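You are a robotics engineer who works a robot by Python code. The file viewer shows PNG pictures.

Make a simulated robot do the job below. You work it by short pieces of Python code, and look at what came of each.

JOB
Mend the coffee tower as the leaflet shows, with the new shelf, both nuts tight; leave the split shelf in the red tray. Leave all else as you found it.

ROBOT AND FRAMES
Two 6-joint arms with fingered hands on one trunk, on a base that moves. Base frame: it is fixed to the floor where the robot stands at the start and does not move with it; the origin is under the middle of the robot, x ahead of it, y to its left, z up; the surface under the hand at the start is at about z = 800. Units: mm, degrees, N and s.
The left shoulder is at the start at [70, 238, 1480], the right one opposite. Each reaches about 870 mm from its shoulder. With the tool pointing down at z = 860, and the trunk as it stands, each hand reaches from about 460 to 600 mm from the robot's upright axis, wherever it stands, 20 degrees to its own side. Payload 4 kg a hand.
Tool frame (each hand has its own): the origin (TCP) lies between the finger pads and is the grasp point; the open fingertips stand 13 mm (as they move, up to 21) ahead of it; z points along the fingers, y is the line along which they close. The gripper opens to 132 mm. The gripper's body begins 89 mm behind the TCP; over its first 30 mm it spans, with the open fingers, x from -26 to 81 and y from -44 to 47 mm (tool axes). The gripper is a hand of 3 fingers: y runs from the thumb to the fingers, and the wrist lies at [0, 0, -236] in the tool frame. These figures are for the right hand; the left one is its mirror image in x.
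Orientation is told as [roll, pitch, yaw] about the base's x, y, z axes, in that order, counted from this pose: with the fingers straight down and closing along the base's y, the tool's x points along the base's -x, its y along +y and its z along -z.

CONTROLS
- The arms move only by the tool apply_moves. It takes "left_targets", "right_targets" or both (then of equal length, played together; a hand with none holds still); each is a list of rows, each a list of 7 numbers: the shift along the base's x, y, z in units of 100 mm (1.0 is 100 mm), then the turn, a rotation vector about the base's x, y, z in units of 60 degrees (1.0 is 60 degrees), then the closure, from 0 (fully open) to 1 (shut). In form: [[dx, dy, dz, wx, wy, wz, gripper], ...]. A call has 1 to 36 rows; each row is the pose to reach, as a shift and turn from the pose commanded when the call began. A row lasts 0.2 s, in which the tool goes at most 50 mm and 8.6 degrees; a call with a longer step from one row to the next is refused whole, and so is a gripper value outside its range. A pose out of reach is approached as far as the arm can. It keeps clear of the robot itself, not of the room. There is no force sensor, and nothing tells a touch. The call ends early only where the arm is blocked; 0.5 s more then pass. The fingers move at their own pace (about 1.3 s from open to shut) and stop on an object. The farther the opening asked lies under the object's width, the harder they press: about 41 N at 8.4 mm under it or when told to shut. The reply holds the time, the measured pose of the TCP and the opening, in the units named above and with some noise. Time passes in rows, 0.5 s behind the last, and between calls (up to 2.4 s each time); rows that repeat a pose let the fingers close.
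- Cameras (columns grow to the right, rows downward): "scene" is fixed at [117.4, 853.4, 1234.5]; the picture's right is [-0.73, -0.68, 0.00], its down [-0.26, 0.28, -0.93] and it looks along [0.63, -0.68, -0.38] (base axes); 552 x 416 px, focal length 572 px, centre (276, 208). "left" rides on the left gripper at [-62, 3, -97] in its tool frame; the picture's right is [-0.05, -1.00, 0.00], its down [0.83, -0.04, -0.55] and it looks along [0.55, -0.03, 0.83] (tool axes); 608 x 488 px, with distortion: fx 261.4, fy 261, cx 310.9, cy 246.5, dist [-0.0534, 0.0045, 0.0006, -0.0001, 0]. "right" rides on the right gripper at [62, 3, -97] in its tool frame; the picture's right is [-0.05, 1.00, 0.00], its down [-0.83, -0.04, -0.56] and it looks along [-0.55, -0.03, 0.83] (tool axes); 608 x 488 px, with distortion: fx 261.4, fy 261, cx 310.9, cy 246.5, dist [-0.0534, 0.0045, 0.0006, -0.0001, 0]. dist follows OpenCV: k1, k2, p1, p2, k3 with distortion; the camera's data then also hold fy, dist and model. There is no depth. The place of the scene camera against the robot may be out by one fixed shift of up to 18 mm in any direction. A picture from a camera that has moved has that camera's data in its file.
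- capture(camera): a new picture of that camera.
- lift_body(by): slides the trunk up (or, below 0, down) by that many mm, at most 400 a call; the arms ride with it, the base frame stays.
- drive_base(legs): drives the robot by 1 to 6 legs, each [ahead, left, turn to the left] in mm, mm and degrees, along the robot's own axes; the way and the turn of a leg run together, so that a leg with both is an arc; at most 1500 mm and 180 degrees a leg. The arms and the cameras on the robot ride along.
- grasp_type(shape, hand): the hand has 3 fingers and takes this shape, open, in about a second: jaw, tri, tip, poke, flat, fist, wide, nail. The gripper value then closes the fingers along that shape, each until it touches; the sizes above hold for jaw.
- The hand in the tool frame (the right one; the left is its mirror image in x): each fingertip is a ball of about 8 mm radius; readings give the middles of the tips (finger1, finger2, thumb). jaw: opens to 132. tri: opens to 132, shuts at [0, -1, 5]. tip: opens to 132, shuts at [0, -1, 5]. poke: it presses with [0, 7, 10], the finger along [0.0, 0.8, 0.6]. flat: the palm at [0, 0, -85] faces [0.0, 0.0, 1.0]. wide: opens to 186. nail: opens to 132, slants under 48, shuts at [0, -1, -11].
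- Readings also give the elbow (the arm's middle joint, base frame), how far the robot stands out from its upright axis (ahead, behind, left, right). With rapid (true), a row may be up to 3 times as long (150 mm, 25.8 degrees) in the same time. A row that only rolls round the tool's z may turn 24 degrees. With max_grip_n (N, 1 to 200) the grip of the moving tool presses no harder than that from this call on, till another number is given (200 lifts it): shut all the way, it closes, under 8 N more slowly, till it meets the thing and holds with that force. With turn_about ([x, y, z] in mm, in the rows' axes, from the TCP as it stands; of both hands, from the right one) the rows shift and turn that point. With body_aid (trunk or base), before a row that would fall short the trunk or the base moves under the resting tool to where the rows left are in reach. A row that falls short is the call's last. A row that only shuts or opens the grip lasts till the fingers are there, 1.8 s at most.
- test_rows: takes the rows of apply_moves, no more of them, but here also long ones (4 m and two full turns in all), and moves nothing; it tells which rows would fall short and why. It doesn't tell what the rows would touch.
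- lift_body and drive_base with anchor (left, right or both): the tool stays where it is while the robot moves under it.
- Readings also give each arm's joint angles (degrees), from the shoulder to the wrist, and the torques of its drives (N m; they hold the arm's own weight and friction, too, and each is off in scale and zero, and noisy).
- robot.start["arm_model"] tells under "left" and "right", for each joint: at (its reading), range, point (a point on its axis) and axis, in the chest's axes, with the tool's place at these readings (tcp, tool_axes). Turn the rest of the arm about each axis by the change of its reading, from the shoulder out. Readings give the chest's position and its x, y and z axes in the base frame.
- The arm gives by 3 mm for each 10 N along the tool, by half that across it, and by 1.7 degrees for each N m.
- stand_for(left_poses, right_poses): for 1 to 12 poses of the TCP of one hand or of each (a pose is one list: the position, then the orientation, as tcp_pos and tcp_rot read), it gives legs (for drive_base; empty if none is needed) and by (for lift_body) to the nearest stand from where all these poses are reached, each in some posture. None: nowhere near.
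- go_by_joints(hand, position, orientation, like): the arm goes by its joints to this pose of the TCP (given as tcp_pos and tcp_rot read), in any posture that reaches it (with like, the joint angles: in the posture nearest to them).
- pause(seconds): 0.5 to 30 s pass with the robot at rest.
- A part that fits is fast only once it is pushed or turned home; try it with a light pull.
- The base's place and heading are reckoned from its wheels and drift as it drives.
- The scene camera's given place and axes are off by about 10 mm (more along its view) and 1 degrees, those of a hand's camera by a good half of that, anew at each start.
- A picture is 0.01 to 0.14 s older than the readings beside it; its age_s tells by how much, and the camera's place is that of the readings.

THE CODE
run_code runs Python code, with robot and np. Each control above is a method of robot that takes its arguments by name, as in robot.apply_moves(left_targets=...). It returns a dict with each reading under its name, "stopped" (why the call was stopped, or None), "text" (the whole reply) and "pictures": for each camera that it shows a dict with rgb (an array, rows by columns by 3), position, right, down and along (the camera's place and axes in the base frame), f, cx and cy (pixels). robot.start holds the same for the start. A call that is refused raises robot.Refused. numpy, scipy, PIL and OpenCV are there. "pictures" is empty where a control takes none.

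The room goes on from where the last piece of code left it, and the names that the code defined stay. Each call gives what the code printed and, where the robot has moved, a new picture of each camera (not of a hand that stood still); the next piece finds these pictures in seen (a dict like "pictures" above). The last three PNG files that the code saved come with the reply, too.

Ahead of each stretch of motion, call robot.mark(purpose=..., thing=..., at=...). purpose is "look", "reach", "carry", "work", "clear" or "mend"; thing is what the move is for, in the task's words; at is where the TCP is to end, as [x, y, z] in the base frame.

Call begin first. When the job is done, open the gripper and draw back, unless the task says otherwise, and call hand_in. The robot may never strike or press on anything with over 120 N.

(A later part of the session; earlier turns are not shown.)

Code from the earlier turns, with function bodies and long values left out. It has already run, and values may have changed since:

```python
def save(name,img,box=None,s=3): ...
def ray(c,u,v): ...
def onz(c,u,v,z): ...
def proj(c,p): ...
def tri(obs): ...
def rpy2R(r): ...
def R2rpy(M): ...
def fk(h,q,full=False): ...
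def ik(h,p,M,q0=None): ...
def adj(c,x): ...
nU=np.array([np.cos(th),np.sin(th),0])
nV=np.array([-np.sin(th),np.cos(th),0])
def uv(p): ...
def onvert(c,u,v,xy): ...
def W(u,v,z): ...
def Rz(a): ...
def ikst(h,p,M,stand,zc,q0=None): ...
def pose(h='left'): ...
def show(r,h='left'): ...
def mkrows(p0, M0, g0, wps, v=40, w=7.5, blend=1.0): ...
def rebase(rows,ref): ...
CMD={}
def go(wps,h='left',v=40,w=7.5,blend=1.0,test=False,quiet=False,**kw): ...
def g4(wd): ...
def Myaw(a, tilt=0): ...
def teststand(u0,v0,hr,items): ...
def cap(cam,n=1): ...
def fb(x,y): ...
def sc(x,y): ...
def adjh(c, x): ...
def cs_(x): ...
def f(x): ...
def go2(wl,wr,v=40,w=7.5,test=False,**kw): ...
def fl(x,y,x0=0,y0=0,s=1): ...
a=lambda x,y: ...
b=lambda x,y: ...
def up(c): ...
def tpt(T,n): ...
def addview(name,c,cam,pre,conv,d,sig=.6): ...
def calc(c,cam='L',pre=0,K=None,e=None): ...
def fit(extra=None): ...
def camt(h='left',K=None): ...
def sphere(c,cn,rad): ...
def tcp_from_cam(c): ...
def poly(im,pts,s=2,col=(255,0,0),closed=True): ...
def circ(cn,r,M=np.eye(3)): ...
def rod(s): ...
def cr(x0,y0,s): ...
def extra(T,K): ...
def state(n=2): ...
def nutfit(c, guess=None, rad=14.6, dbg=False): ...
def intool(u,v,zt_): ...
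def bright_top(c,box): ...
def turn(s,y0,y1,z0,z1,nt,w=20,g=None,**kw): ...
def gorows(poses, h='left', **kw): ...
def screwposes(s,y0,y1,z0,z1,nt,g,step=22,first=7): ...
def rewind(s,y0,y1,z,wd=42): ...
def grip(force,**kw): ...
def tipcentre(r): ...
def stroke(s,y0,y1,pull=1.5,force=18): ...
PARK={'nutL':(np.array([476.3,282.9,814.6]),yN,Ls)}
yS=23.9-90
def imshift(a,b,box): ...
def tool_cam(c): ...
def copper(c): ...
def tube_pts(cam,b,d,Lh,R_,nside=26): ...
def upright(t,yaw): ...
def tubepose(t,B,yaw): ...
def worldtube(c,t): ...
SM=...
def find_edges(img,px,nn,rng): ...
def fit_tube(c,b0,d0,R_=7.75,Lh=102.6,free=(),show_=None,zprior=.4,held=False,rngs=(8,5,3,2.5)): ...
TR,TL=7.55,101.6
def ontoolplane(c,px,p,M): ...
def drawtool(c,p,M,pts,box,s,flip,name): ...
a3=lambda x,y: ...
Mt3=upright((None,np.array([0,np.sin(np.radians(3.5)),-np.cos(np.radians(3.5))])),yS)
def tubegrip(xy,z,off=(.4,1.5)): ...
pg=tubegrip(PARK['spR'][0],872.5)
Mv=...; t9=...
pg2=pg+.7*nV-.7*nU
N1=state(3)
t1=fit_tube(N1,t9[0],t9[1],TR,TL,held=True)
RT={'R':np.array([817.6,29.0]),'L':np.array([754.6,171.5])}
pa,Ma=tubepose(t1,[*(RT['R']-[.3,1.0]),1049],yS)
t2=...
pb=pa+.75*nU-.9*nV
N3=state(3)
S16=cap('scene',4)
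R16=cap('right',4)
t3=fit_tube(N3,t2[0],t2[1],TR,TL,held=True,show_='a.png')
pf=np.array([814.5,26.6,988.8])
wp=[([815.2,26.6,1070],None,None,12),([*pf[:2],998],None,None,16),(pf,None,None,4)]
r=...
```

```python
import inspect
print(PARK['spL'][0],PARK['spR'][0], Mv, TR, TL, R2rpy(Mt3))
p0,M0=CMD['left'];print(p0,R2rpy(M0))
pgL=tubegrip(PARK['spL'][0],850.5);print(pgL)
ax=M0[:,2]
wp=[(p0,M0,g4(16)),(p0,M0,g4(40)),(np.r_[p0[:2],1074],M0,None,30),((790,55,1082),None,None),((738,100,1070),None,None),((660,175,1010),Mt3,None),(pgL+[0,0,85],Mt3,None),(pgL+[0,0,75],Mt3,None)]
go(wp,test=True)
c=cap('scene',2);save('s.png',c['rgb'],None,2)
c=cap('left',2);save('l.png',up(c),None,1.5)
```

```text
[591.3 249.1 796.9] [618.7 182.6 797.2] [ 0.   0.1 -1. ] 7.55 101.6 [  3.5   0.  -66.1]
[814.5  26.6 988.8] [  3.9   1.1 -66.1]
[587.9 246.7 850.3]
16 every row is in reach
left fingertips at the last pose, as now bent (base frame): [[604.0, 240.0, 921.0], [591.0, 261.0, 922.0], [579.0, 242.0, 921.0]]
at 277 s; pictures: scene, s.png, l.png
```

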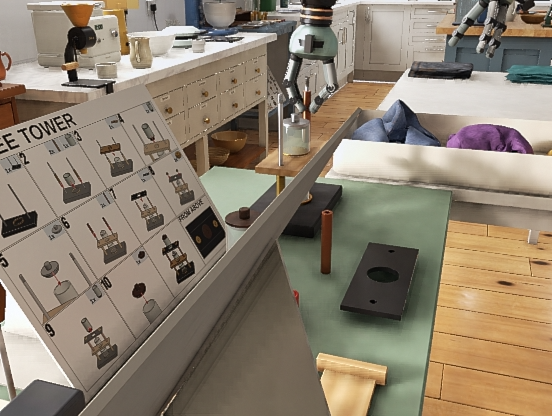

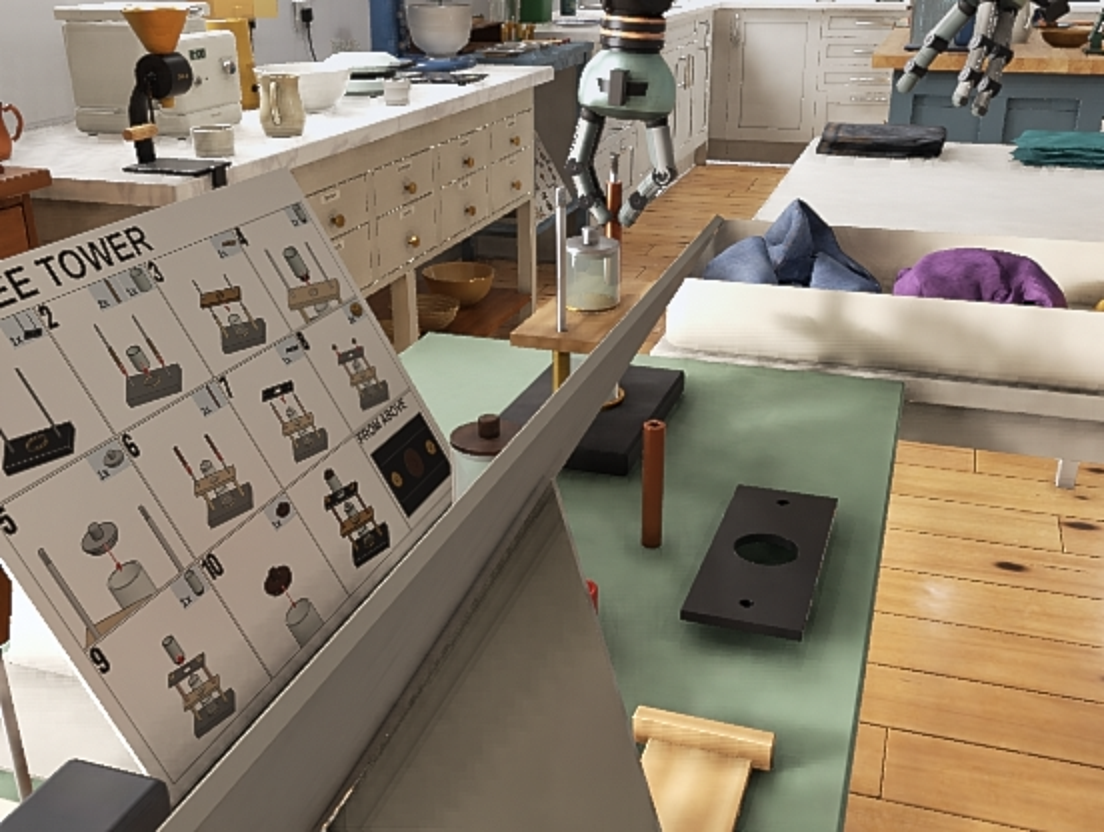

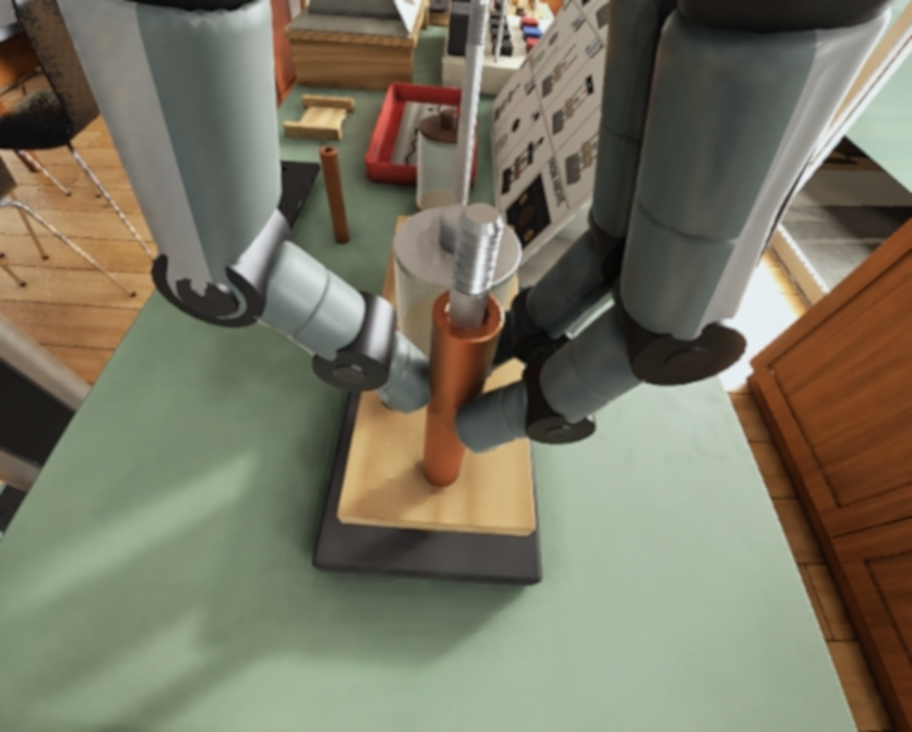

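```python
robot.mark(purpose="clear",thing="right copper spacer",at=[814.5,26.6,1074])
go([(p0,M0,g4(16))],quiet=True,blend=.3)
go([(p0,M0,g4(40)),(np.r_[p0[:2],1074],M0,None,30)],blend=.6)
robot.mark(purpose="reach",thing="left copper spacer",at=pgL.round().tolist())
go([((790,55,1082),None,None),((738,100,1070),None,None),((660,175,1010),Mt3,None),(pgL+[0,0,95],Mt3,None),(pgL+[0,0,75],Mt3,None,25)])
c=state(3)
t=fit_tube(c,[-.4,2.8-.06*120,51.5+75],Mv,TR,TL,show_='f.png');worldtube(c,t)
save('l.png',up(c),None,1.5)
```

```text
t 280.3 left pos [ 815.    24.4 1074.2] uv [ 757.1 -302.6 1074.2] rot [4.0, 1.2, -66.1] w 39.8 stopped None
  q [46.4, -14.6, 0.0, 52.7, -13.4, -97.0, 32.6] tq [18.47, -2.85, 0.87, 6.38, 0.04, 0.11, 0.01] tips [[-12.0, 27.6, 4.8], [11.8, 26.7, 5.0], [-0.1, -28.9, 4.1]] chest [175.4, -86.0, 1479.4]
t 283.1 left pos [588.6 246.9 925.8] uv [638.2  -8.3 925.8] rot [3.5, 0.1, -66.1] w 39.8 stopped None
  q [-3.2, 16.9, 0.0, 97.1, 15.2, -90.5, 26.1] tq [7.77, 4.3, 0.76, 6.71, 0.03, 0.02, -0.01] tips [[-12.0, 27.6, 4.8], [11.8, 26.7, 5.0], [-0.1, -28.9, 4.1]] chest [174.5, -85.9, 1479.6]
  cam-tcp [588.41 247.46 926.34] rpy [  3.55   0.22 -66.12] minus cmd [0.47 0.72 1.02] drot [ 0.22  0.04 -0.03]
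bottom [ -0.99  -5.05 126.97] lean (top toward x,y) [-0.28  3.34] at grip [-1.59  2.13] R,L [  7.54 101.59] inl 55 / 78
  world bottom [591.2  248.15 799.3 ] lean u,v [-0.21 -0.51]
at 283 s; pictures: scene, left, f.png, l.png
```

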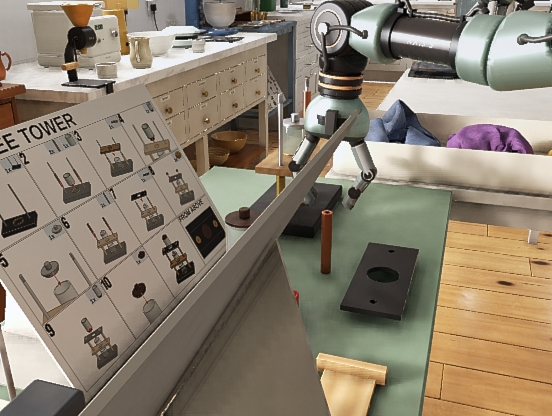

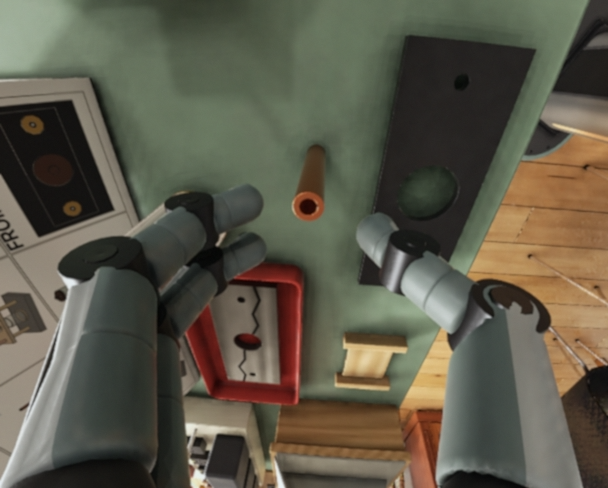

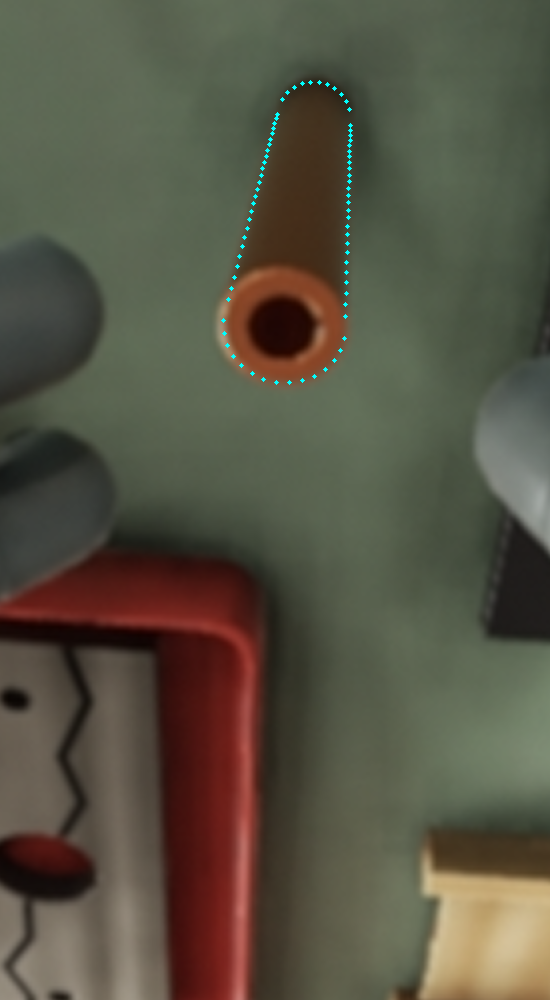

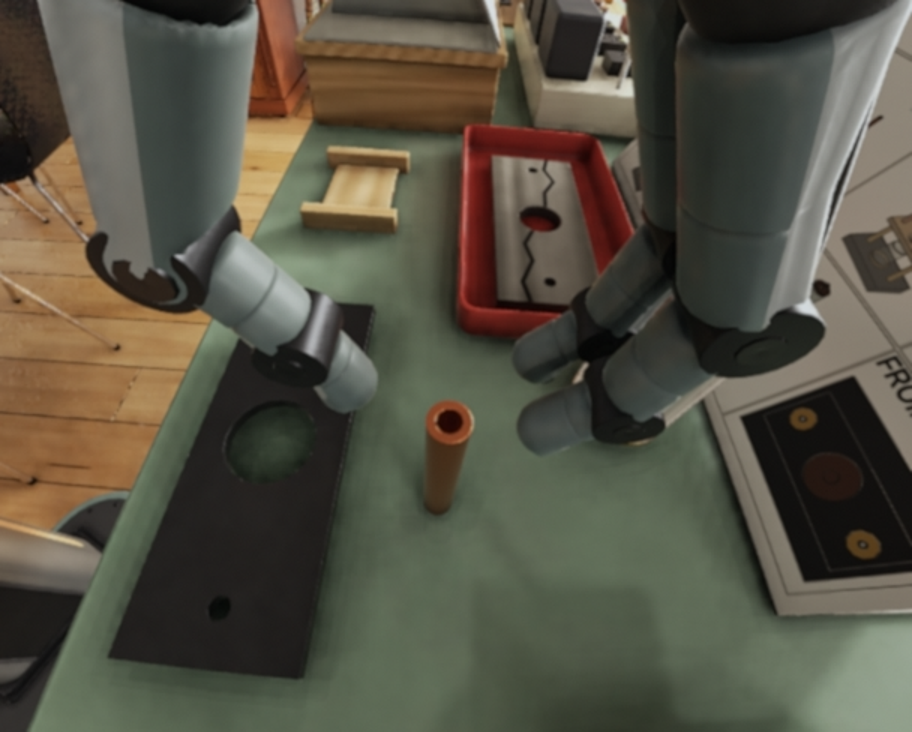

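```python
go([(pgL,Mt3,g4(34),25)])
c=state(3)
t=fit_tube(c,[-.4,-.3,51.5],Mv,TR,TL,show_='f.png');worldtube(c,t)
```

```text
t 285.2 left pos [588.2 247.3 850. ] uv [638.   -7.8 850. ] rot [3.5, 0.1, -66.1] w 36.1 stopped None
  q [-1.0, 13.0, 0.0, 81.3, 11.7, -77.2, 22.4] tq [9.03, 3.55, 0.97, 6.34, -0.02, 0.09, -0.02] tips [[-11.5, 26.2, 4.8], [12.6, 25.2, 4.7], [-0.2, -26.9, 3.5]] chest [174.4, -85.7, 1479.6]
  cam-tcp [587.42 248.7  849.29] rpy [  3.51   0.27 -66.13] minus cmd [-0.52  1.96 -1.03] drot [ 0.25  0.1  -0.03]
bottom [-0.05 -0.35 51.87] lean (top toward x,y) [0.16 3.5 ] at grip [0.08 2.58] R,L [  7.55 101.6 ] inl 62 / 66
  world bottom [589.92 250.02 797.49] lean u,v [-0.01 -0.11]
at 285 s; pictures: scene, left, f.png
```

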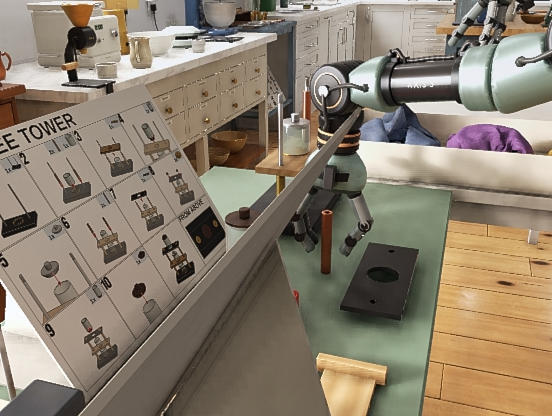

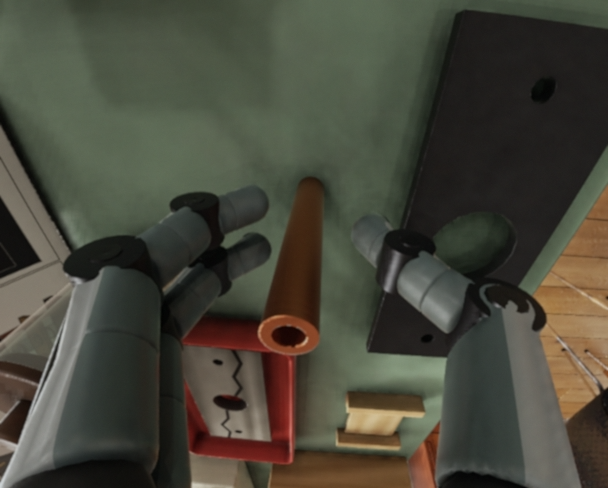

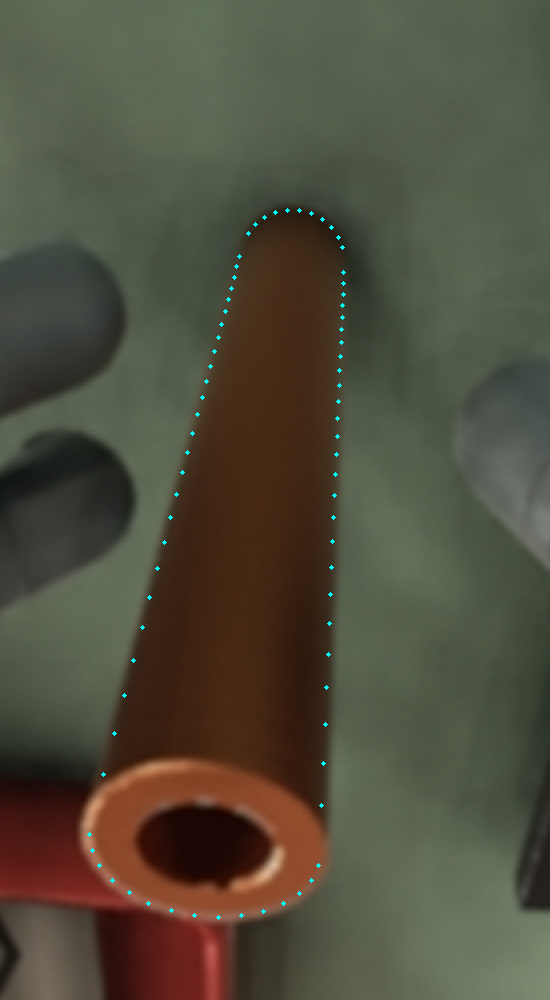

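```python
r=gorows([(pgL,Mt3,g4(18)),(pgL,Mt3,1.0)],max_grip_n=10);show(r)
c=state(3)
tL=fit_tube(c,[-.4,-.3,51.5],Mv,TR,TL,show_='f.png',held=True);worldtube(c,tL)
```

```text
t 287.3 left pos [588.2 247.2 849.9] uv [638.   -7.8 849.9] rot [3.5, 0.1, -66.1] w 6.0 stopped None
  q [-1.0, 13.0, 0.0, 81.3, 11.7, -77.2, 22.4] tq [9.0, 3.47, 0.8, 6.27, 0.06, 0.11, -0.08] tips [[-11.7, 11.2, 5.8], [12.1, 10.5, 4.5], [-0.3, -11.4, 3.8]] chest [174.4, -85.8, 1479.6]
  cam-tcp [587.48 248.68 849.18] rpy [  3.49   0.26 -66.12] minus cmd [-0.46  1.94 -1.14] drot [ 0.24  0.11 -0.02]
bottom [ 0.33 -0.19 51.63] lean (top toward x,y) [-0.14  3.26] at grip [0.21 2.52] R,L [  7.55 101.6 ] inl 44 / 56
  world bottom [589.96 250.39 797.64] lean u,v [-0.23 -0.41]
at 287 s; pictures: scene, left, f.png
```

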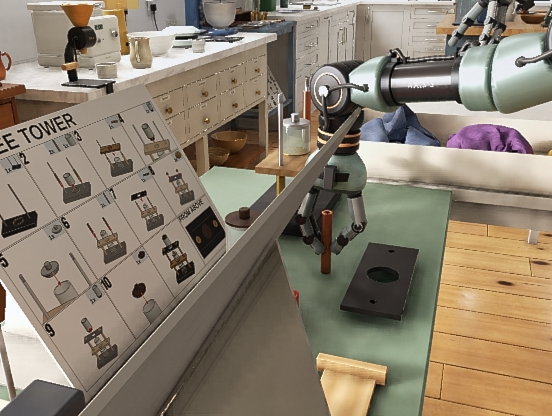

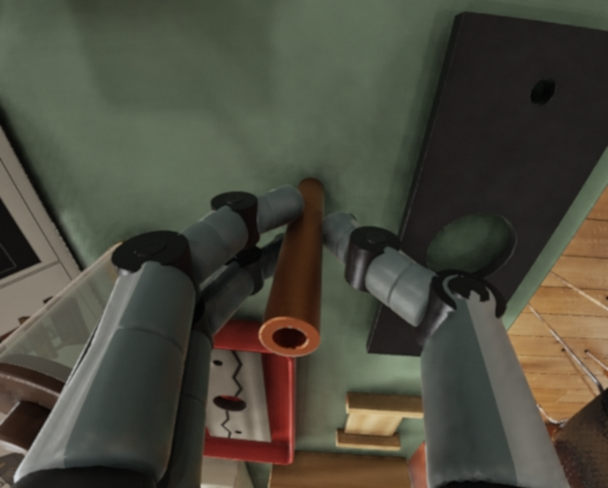

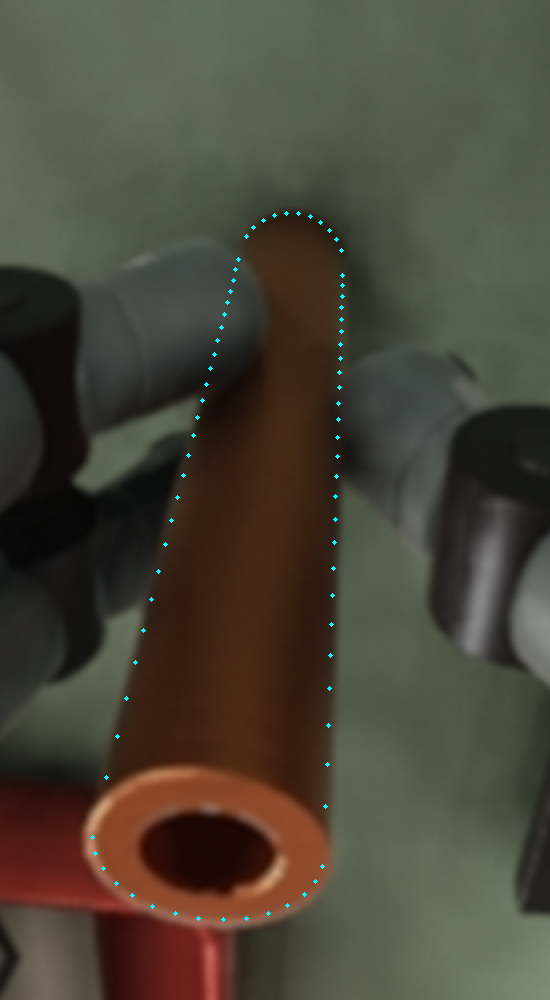

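```python
pT,MT=tubepose(tL,[*(RT['L']-[.3,1.0]),1046],yS);print(pT,R2rpy(MT))
robot.mark(purpose="carry",thing="left copper spacer",at=[round(pT[0]),round(pT[1]),967])
go([(pgL+[0,0,15],None,None,10),(pgL+[8,-2,55],None,None,25)])
c=state(3)
tL=fit_tube(c,tL[0],tL[1],TR,TL,show_='f.png',held=True);worldtube(c,tL)
pT,MT=tubepose(tL,[*(RT['L']-[.3,1.0]),1046],yS);print(pT,R2rpy(MT))
wp=[((640,235,985),MT,None),((712,215,1068),None,None),(pT+np.r_[nV[:2]*26,1.5],None,None,30),(pT+np.r_[nV[:2]*14,1],None,None,12)]
go(wp,test=True)
```

```text
[ 751.9  169.2 1097.6] [  3.3  -0.1 -66.1]
t 288.9 left pos [596.8 245.2 905.7] uv [645.1 -13.1 905.7] rot [3.4, 0.1, -66.1] w 6.3 stopped None
  q [-1.5, 15.0, 0.0, 92.1, 13.4, -87.2, 24.7] tq [9.54, 4.73, 0.8, 6.6, 0.16, -0.05, 0.01] tips [[-12.6, 10.4, 4.8], [12.0, 9.0, 4.7], [0.2, -10.7, 4.1]] chest [174.5, -85.7, 1479.6]
  cam-tcp [596.43 245.94 906.6 ] rpy [  3.6    0.18 -66.14] minus cmd [0.49 1.2  1.28] drot [ 0.21 -0.02 -0.04]
bottom [ 0.57 -0.21 51.27] lean (top toward x,y) [-0.51  4.11] at grip [0.15 3.17] R,L [  7.55 101.61] inl 38 / 49
  world bottom [598.88 247.83 855.42] lean u,v [ 0.5  -0.69]
[ 751.2  169.  1097.2] [  4.1  -0.5 -66.1]
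10 every row is in reach
left fingertips at the last pose, as now bent (base frame): [[762.0, 176.0, 1094.0], [750.0, 197.0, 1094.0], [737.0, 178.0, 1093.0]]
at 289 s; pictures: scene, left, f.png
```

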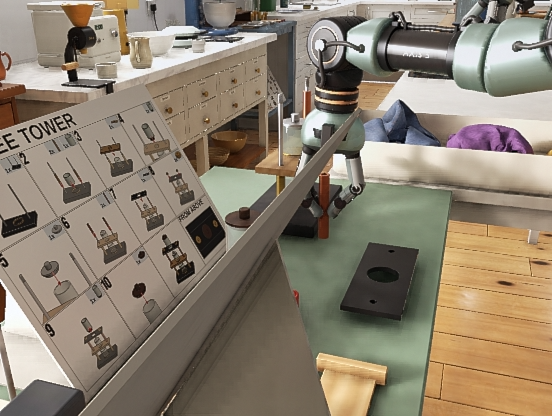

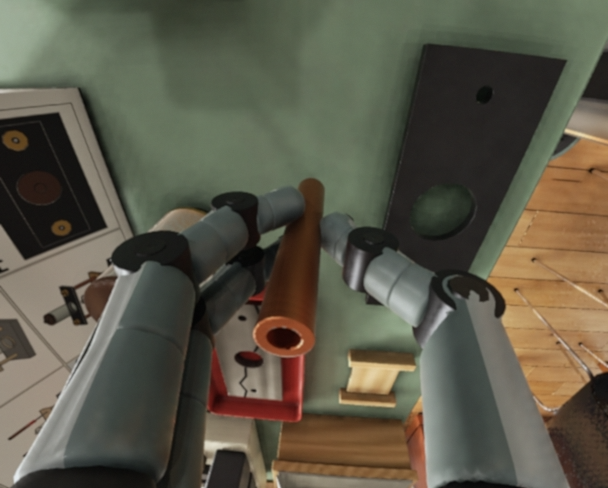

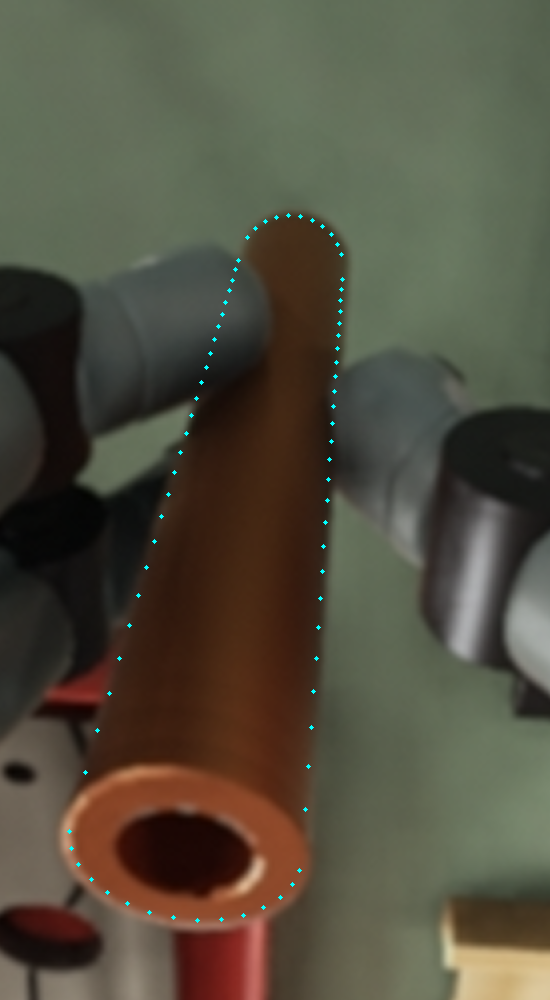

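```python
go(wp)
c=state(3);cL1=c
s=cap('scene',4);rr=cap('right',4)
save('l.png',c['rgb'],(250,120,370,280),6)
save('s.png',s['rgb'],(250,50,320,130),10)
save('r.png',up(rr),None,1.5)
p,M=tcp_from_cam(c);print('foot',p+M@tL[0])
cc=calc(c);print(proj(cc,[*RT['L'],1041.3]),proj(camt(),tL[0]))
```

```text
t 291.3 left pos [ 747.9  182.6 1097.9] uv [ 758.7 -130.8 1097.9] rot [4.4, -0.3, -66.2] w 6.3 stopped None
  q [30.6, 4.1, 0.0, 86.3, 2.3, -112.6, 23.1] tq [15.33, 0.94, 1.0, 6.59, -0.06, 0.17, 0.0] tips [[-12.6, 10.4, 4.8], [12.0, 9.0, 4.7], [0.2, -10.7, 4.1]] chest [175.7, -85.4, 1478.9]
  cam-tcp [ 747.1   184.69 1098.9 ] rpy [  4.57  -0.16 -66.17] minus cmd [1.49 2.85 0.74] drot [ 0.51 -0.29 -0.05]
foot [ 750.5  186.6 1047.8]
[[316.1 161.5]] [[309.8 191. ]]
at 291 s; pictures: scene, left, l.png, s.png, r.png
```

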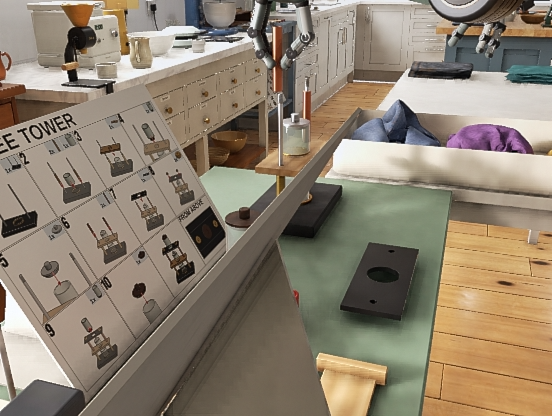

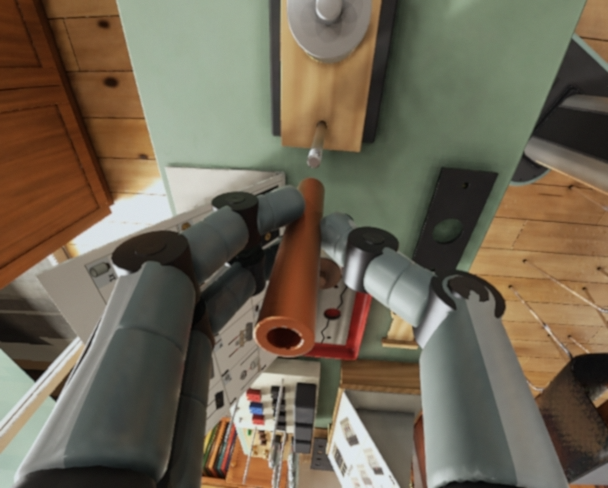

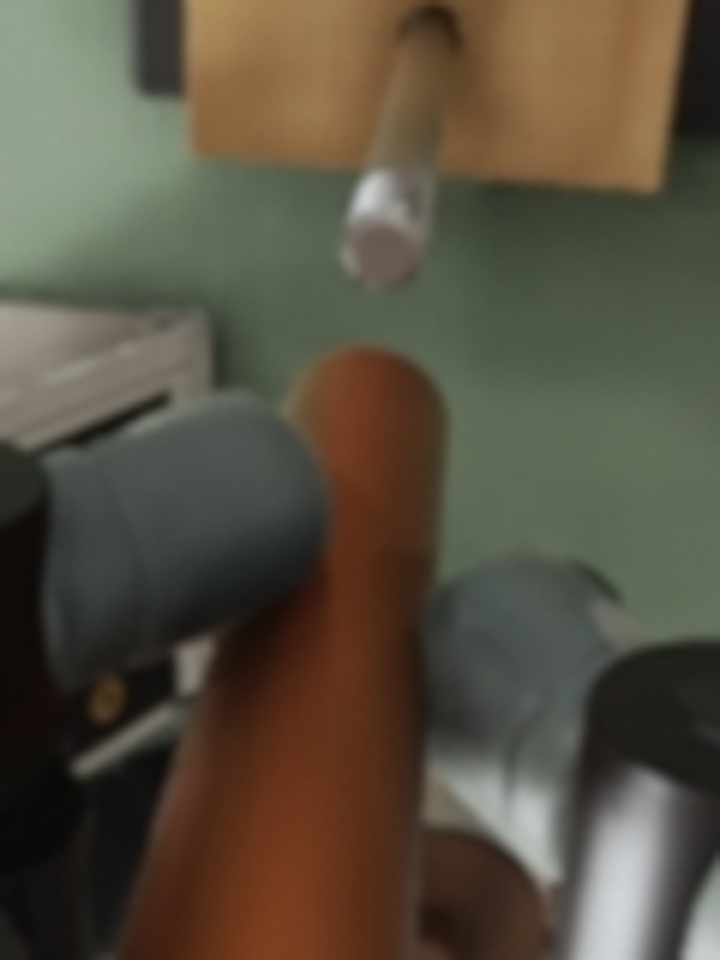

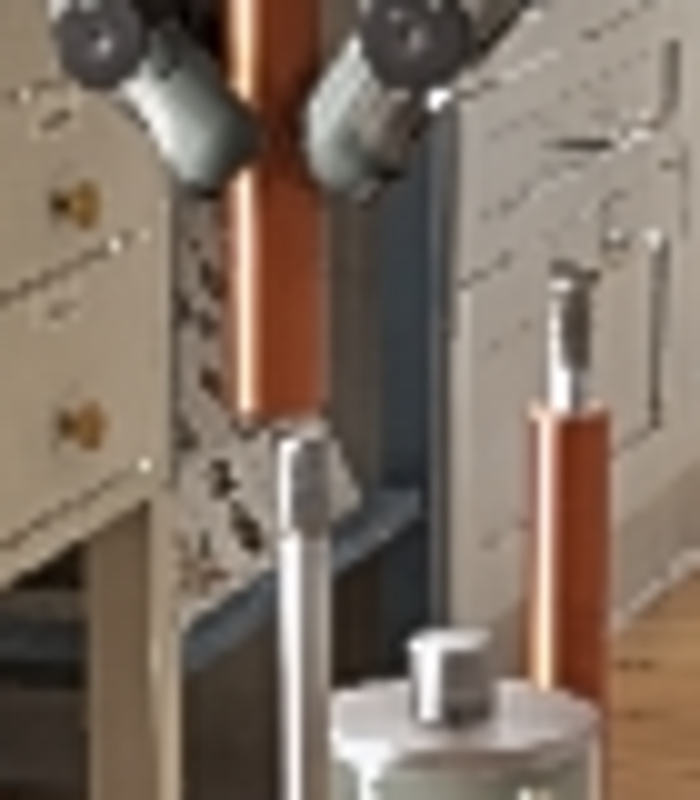

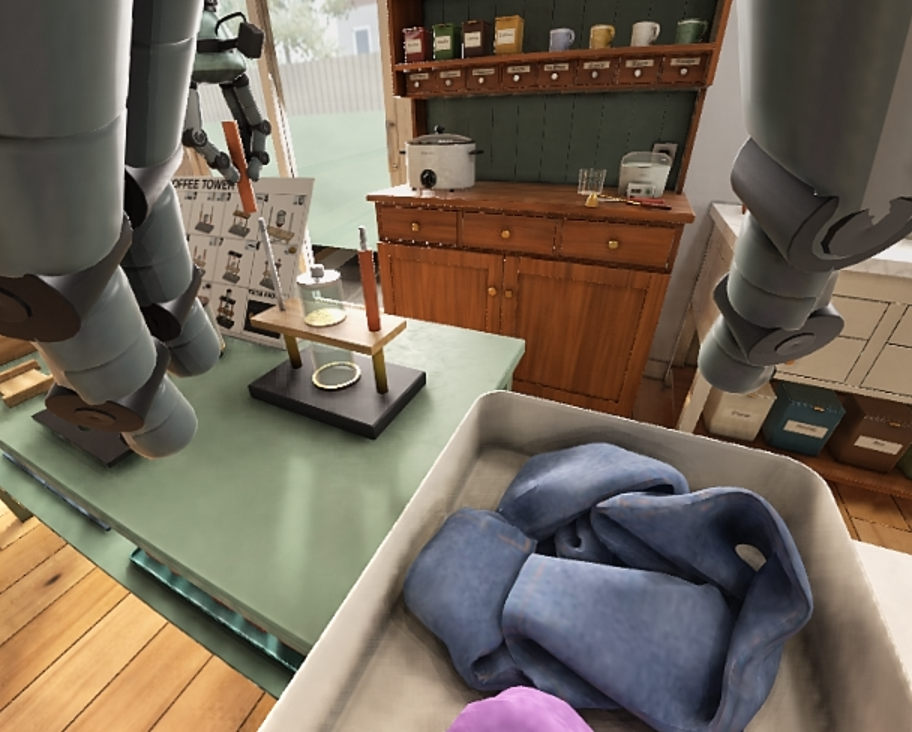

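```python
rt=onz(cc,313.25,162.1,1041.3);print('rod',rt,uv(rt))
t2=fit_tube(c,tL[0],tL[1],TR,TL,show_='f.png',held=True);b,d=worldtube(c,t2)
print(uv(b)-uv(rt), uv(p+M@tL[0])-uv(rt))
print(proj(s,rt),proj(s,b),proj(s,b+np.r_[nU[:2],0]),proj(s,b+np.r_[nV[:2],0]))
print(proj(rr,rt),proj(rr,b),proj(rr,b+np.r_[nU[:2],0]),proj(rr,b+np.r_[nV[:2],0]))
save('r.png',up(rr),(140,100,200,180),10)
```

```text
rod [ 755.9  172.6 1041.3] [ 762.1 -143.1 1041.3]
bottom [ 0.35 -0.19 51.36] lean (top toward x,y) [-0.25  3.99] at grip [0.14 3.11] R,L [  7.55 101.6 ] inl 40 / 52
  world bottom [ 750.58  186.45 1047.69] lean u,v [-0.58 -0.1 ]
[ 0.6 14.8  6.4] [ 0.6 15.1  6.5]
[[273.  103.1]] [[269.6 100.9]] [[269.  100.9]] [[269.3 101. ]]
[[433.1 335.5]] [[438.9 339.4]] [[438.5 339.5]] [[439.3 339.4]]
at 291 s; pictures: f.png, r.png
```

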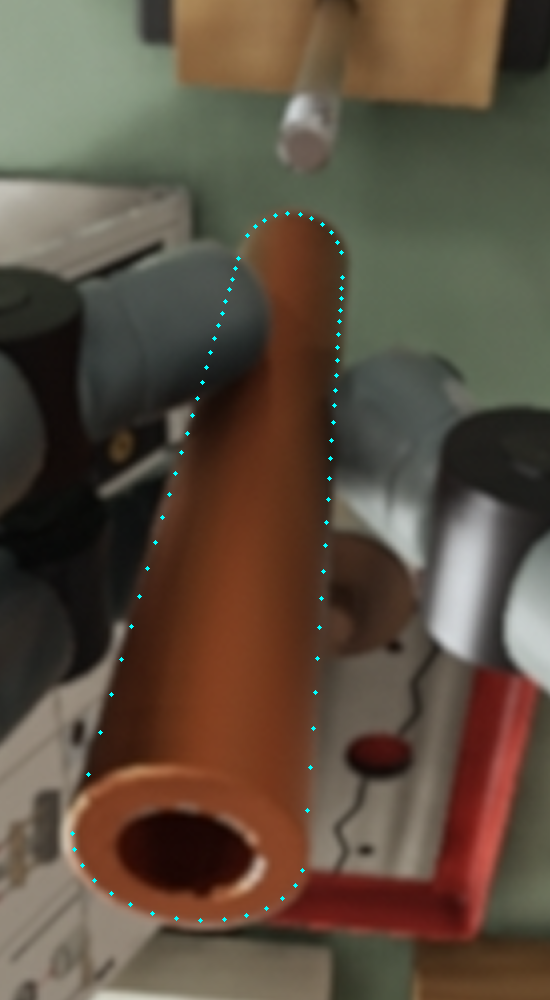

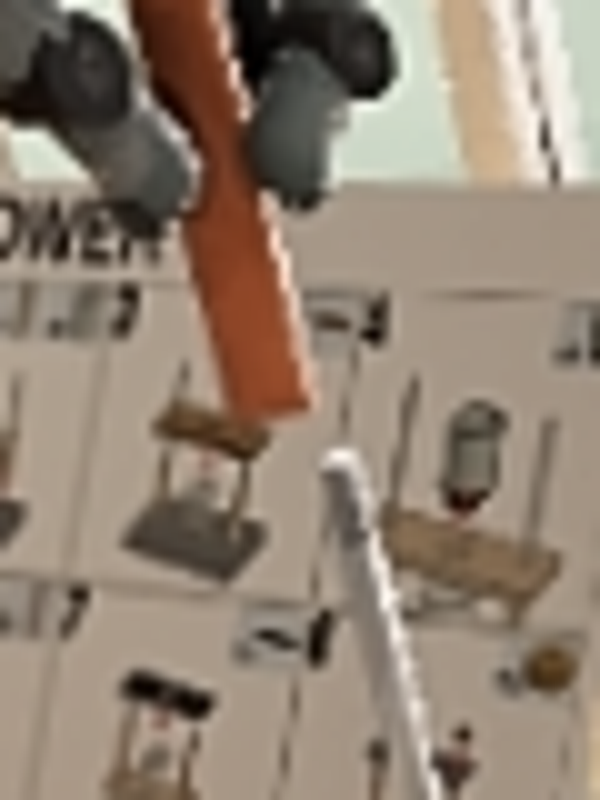

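```python
pa,Ma=CMD['left']
dlt=-14.9*np.r_[nV[:2],0]-0.1*np.r_[nU[:2],0]+[0,0,-2.5]
go([(pa+dlt,None,None,8)])
c=state(3);cL2=c
s=cap('scene',6);rr=cap('right',6)
p,M=tcp_from_cam(c);b=p+M@t2[0];print('foot',b,uv(b)-uv(rt))
save('l.png',c['rgb'],(270,130,350,230),9)
save('s.png',s['rgb'],(260,70,300,120),16)
save('r.png',up(rr),(150,120,195,170),16)
```

```text
t 292.3 left pos [ 752.8  167.8 1095.7] uv [ 757.3 -146.3 1095.7] rot [4.3, -0.3, -66.2] w 6.3 stopped None
  q [31.4, 1.9, 0.0, 84.5, 0.1, -111.6, 23.2] tq [16.35, 0.63, 1.06, 6.68, -0.01, 0.13, 0.01] tips [[-12.6, 10.4, 4.8], [12.0, 9.0, 4.7], [0.2, -10.7, 4.1]] chest [175.8, -85.6, 1478.9]
  cam-tcp [ 751.9   169.49 1096.72] rpy [  4.51  -0.13 -66.19] minus cmd [0.44 1.36 1.07] drot [ 0.51 -0.22 -0.07]
foot [ 755.3  171.3 1045.5] [-1.1 -1.   4.2]
at 292 s; pictures: scene, left, l.png, s.png, r.png
```

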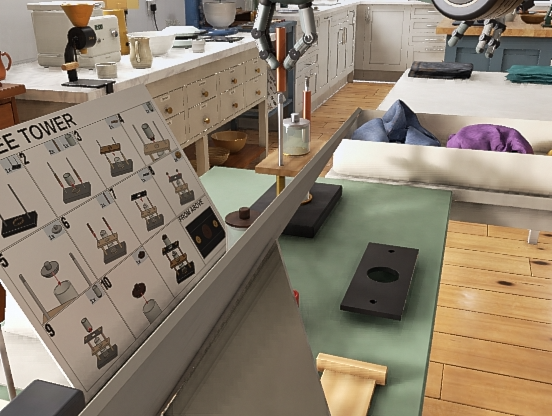

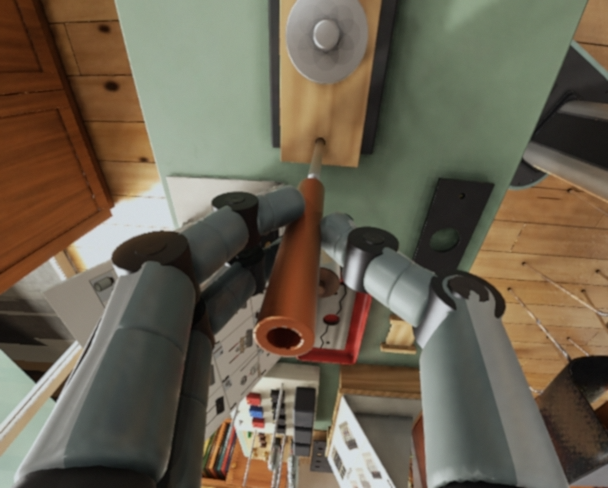

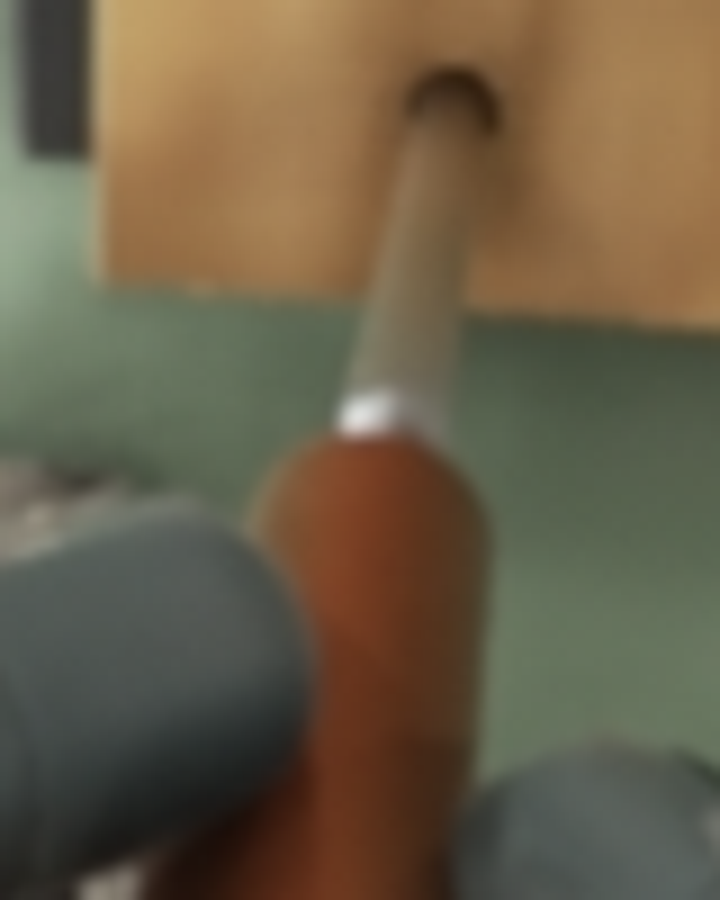

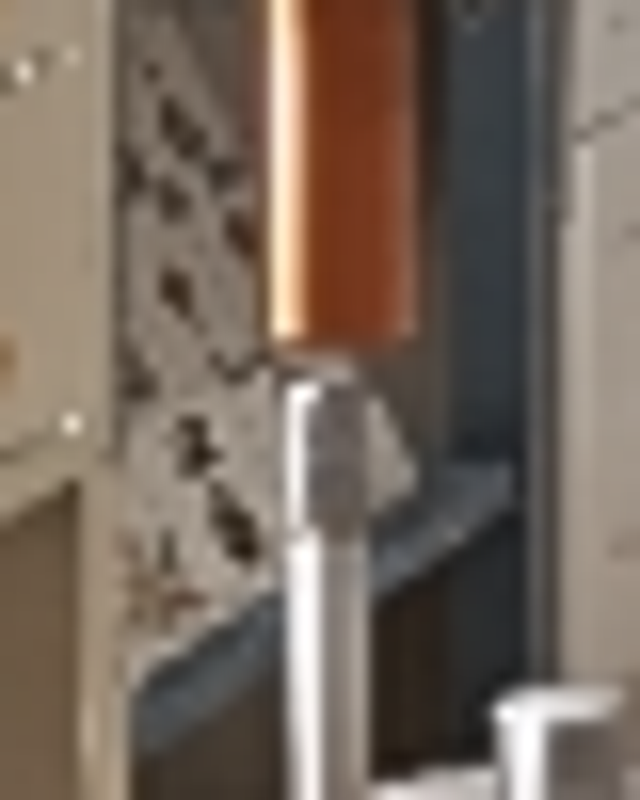

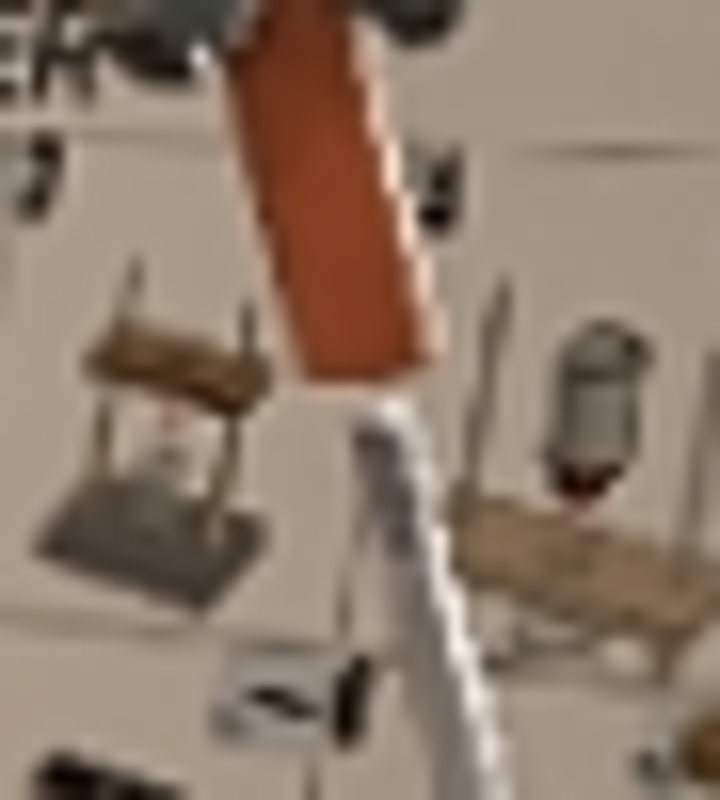

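```python
pa,Ma=CMD['left']
pb=pa+0.7*np.r_[nV[:2],0]+0.6*np.r_[nU[:2],0]
go([(pb+[0,0,-2],None,None,3),(pb+[0,0,-9],None,None,3)],blend=.5)
c=state(3);cL3=c
s=cap('scene',6);rr=cap('right',6)
p,M=tcp_from_cam(c);b=p+M@t2[0];print('foot',b,uv(b)-uv(rt))
print(imshift(cL2,cL3,(262,300,320,360)))
save('l.png',c['rgb'],(240,130,380,370),4)
save('s.png',s['rgb'],(260,70,300,120),16)
save('r.png',up(rr),(150,120,195,170),16)
```

```text
t 293.6 left pos [ 752.6  168.8 1086.9] uv [ 757.5 -145.3 1086.9] rot [4.3, -0.3, -66.2] w 6.3 stopped None
  q [30.8, 1.9, 0.0, 84.0, 0.2, -110.4, 23.3] tq [15.84, 0.6, 0.87, 6.94, 0.09, 0.09, -0.02] tips [[-12.6, 10.4, 4.8], [12.0, 9.0, 4.7], [0.2, -10.7, 4.1]] chest [175.8, -85.5, 1478.9]
  cam-tcp [ 752.33  169.74 1086.65] rpy [  4.46  -0.2  -66.15] minus cmd [ 0.6   0.73 -0.01] drot [ 0.43 -0.2  -0.03]
foot [ 755.7  171.4 1035.4] [-0.6 -1.  -5.9]
[0.07000000029802322, 0.14000000059604645]
at 294 s; pictures: scene, left, l.png, s.png, r.png
```

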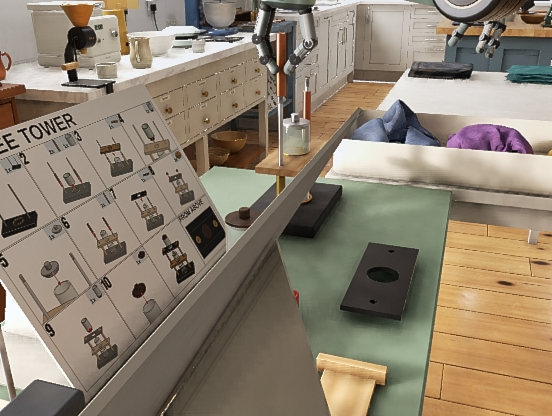

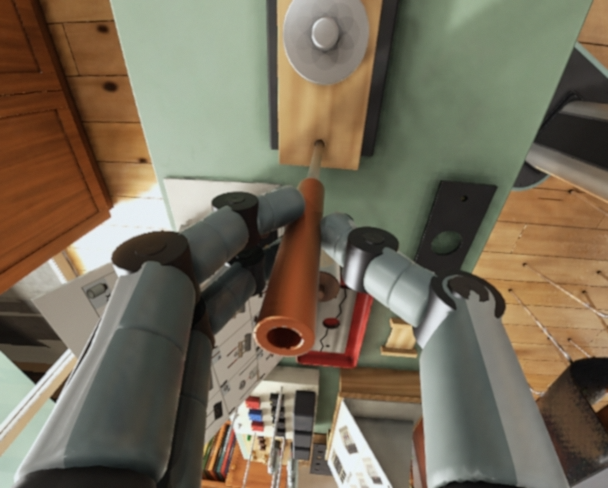

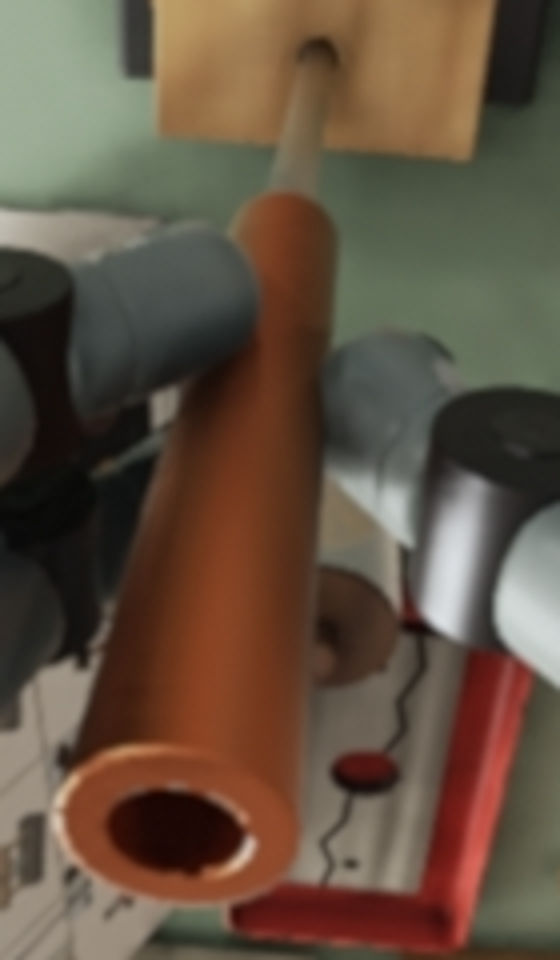

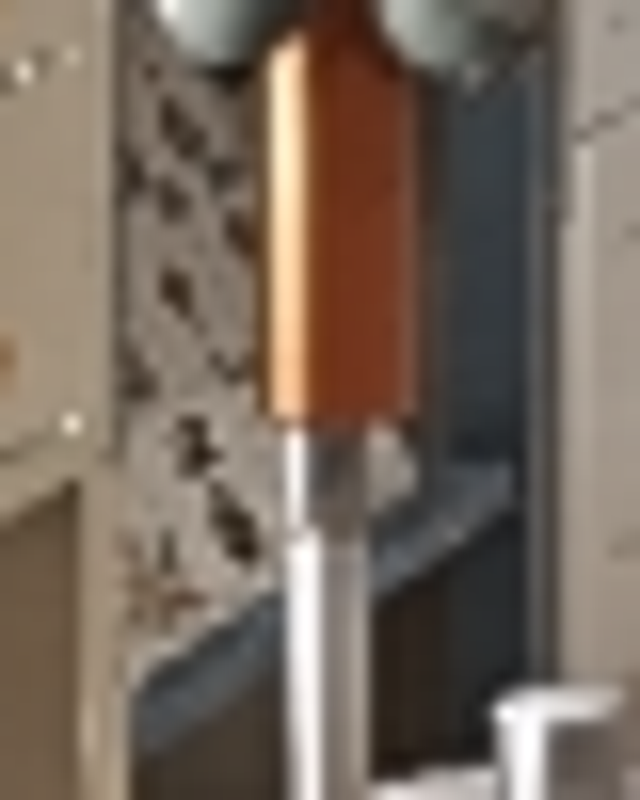

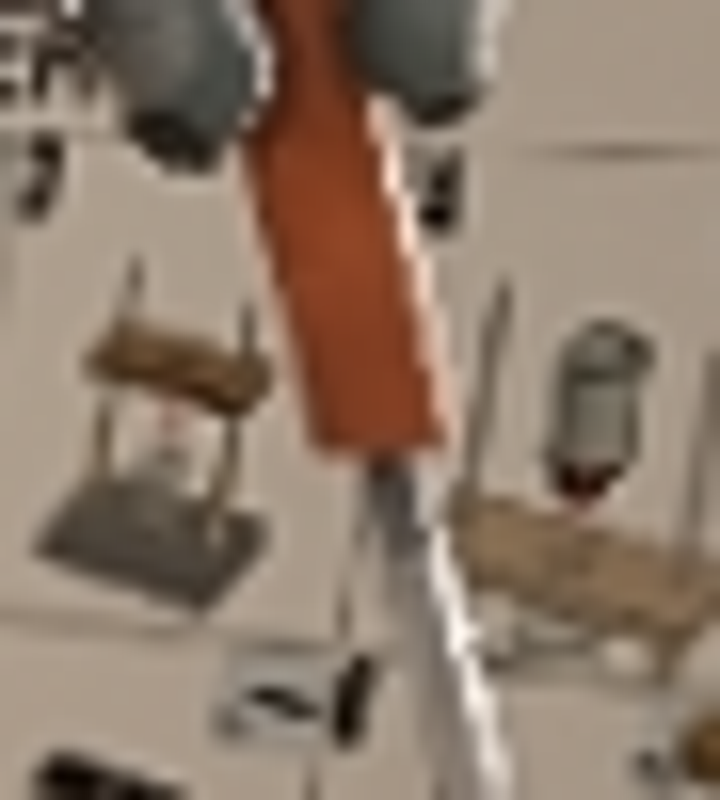

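```python
pa,Ma=CMD['left']
pb=pa+0.3*np.r_[nU[:2],0]+0.2*np.r_[nV[:2],0]
go([(np.r_[pb[:2],1060],None,None,10),(np.r_[pb[:2],985],None,None,16),(np.r_[pb[:2],970],None,None,7)])
c=state(3);cL4=c
s=cap('scene',4)
p,M=tcp_from_cam(c);b=p+M@t2[0];print('foot',b,uv(b)-uv(rt))
print(imshift(cL2,cL4,(262,300,320,360)))
save('l.png',c['rgb'],(220,130,380,420),3)
save('s.png',s['rgb'],(240,70,340,190),7)
```

```text
t 296.2 left pos [752.7 168.3 968.6] uv [ 757.4 -145.8  968.6] rot [4.3, -0.3, -66.2] w 6.2 stopped None
  q [27.1, 1.6, 0.0, 68.1, -0.1, -90.8, 23.4] tq [16.03, 0.0, 0.91, 7.0, 0.16, 0.1, 0.0] tips [[-11.8, 8.9, 5.6], [12.0, 9.0, 4.7], [0.2, -10.7, 4.1]] chest [175.7, -85.4, 1478.9]
  cam-tcp [751.66 169.06 968.99] rpy [  4.47  -0.25 -66.13] minus cmd [-0.26 -0.25 -1.01] drot [ 0.39 -0.23 -0.01]
foot [755.1 170.7 917.8] [  -1.5   -1.4 -123.5]
[14.0, -10.529999732971191]
at 296 s; pictures: scene, left, l.png, s.png
```

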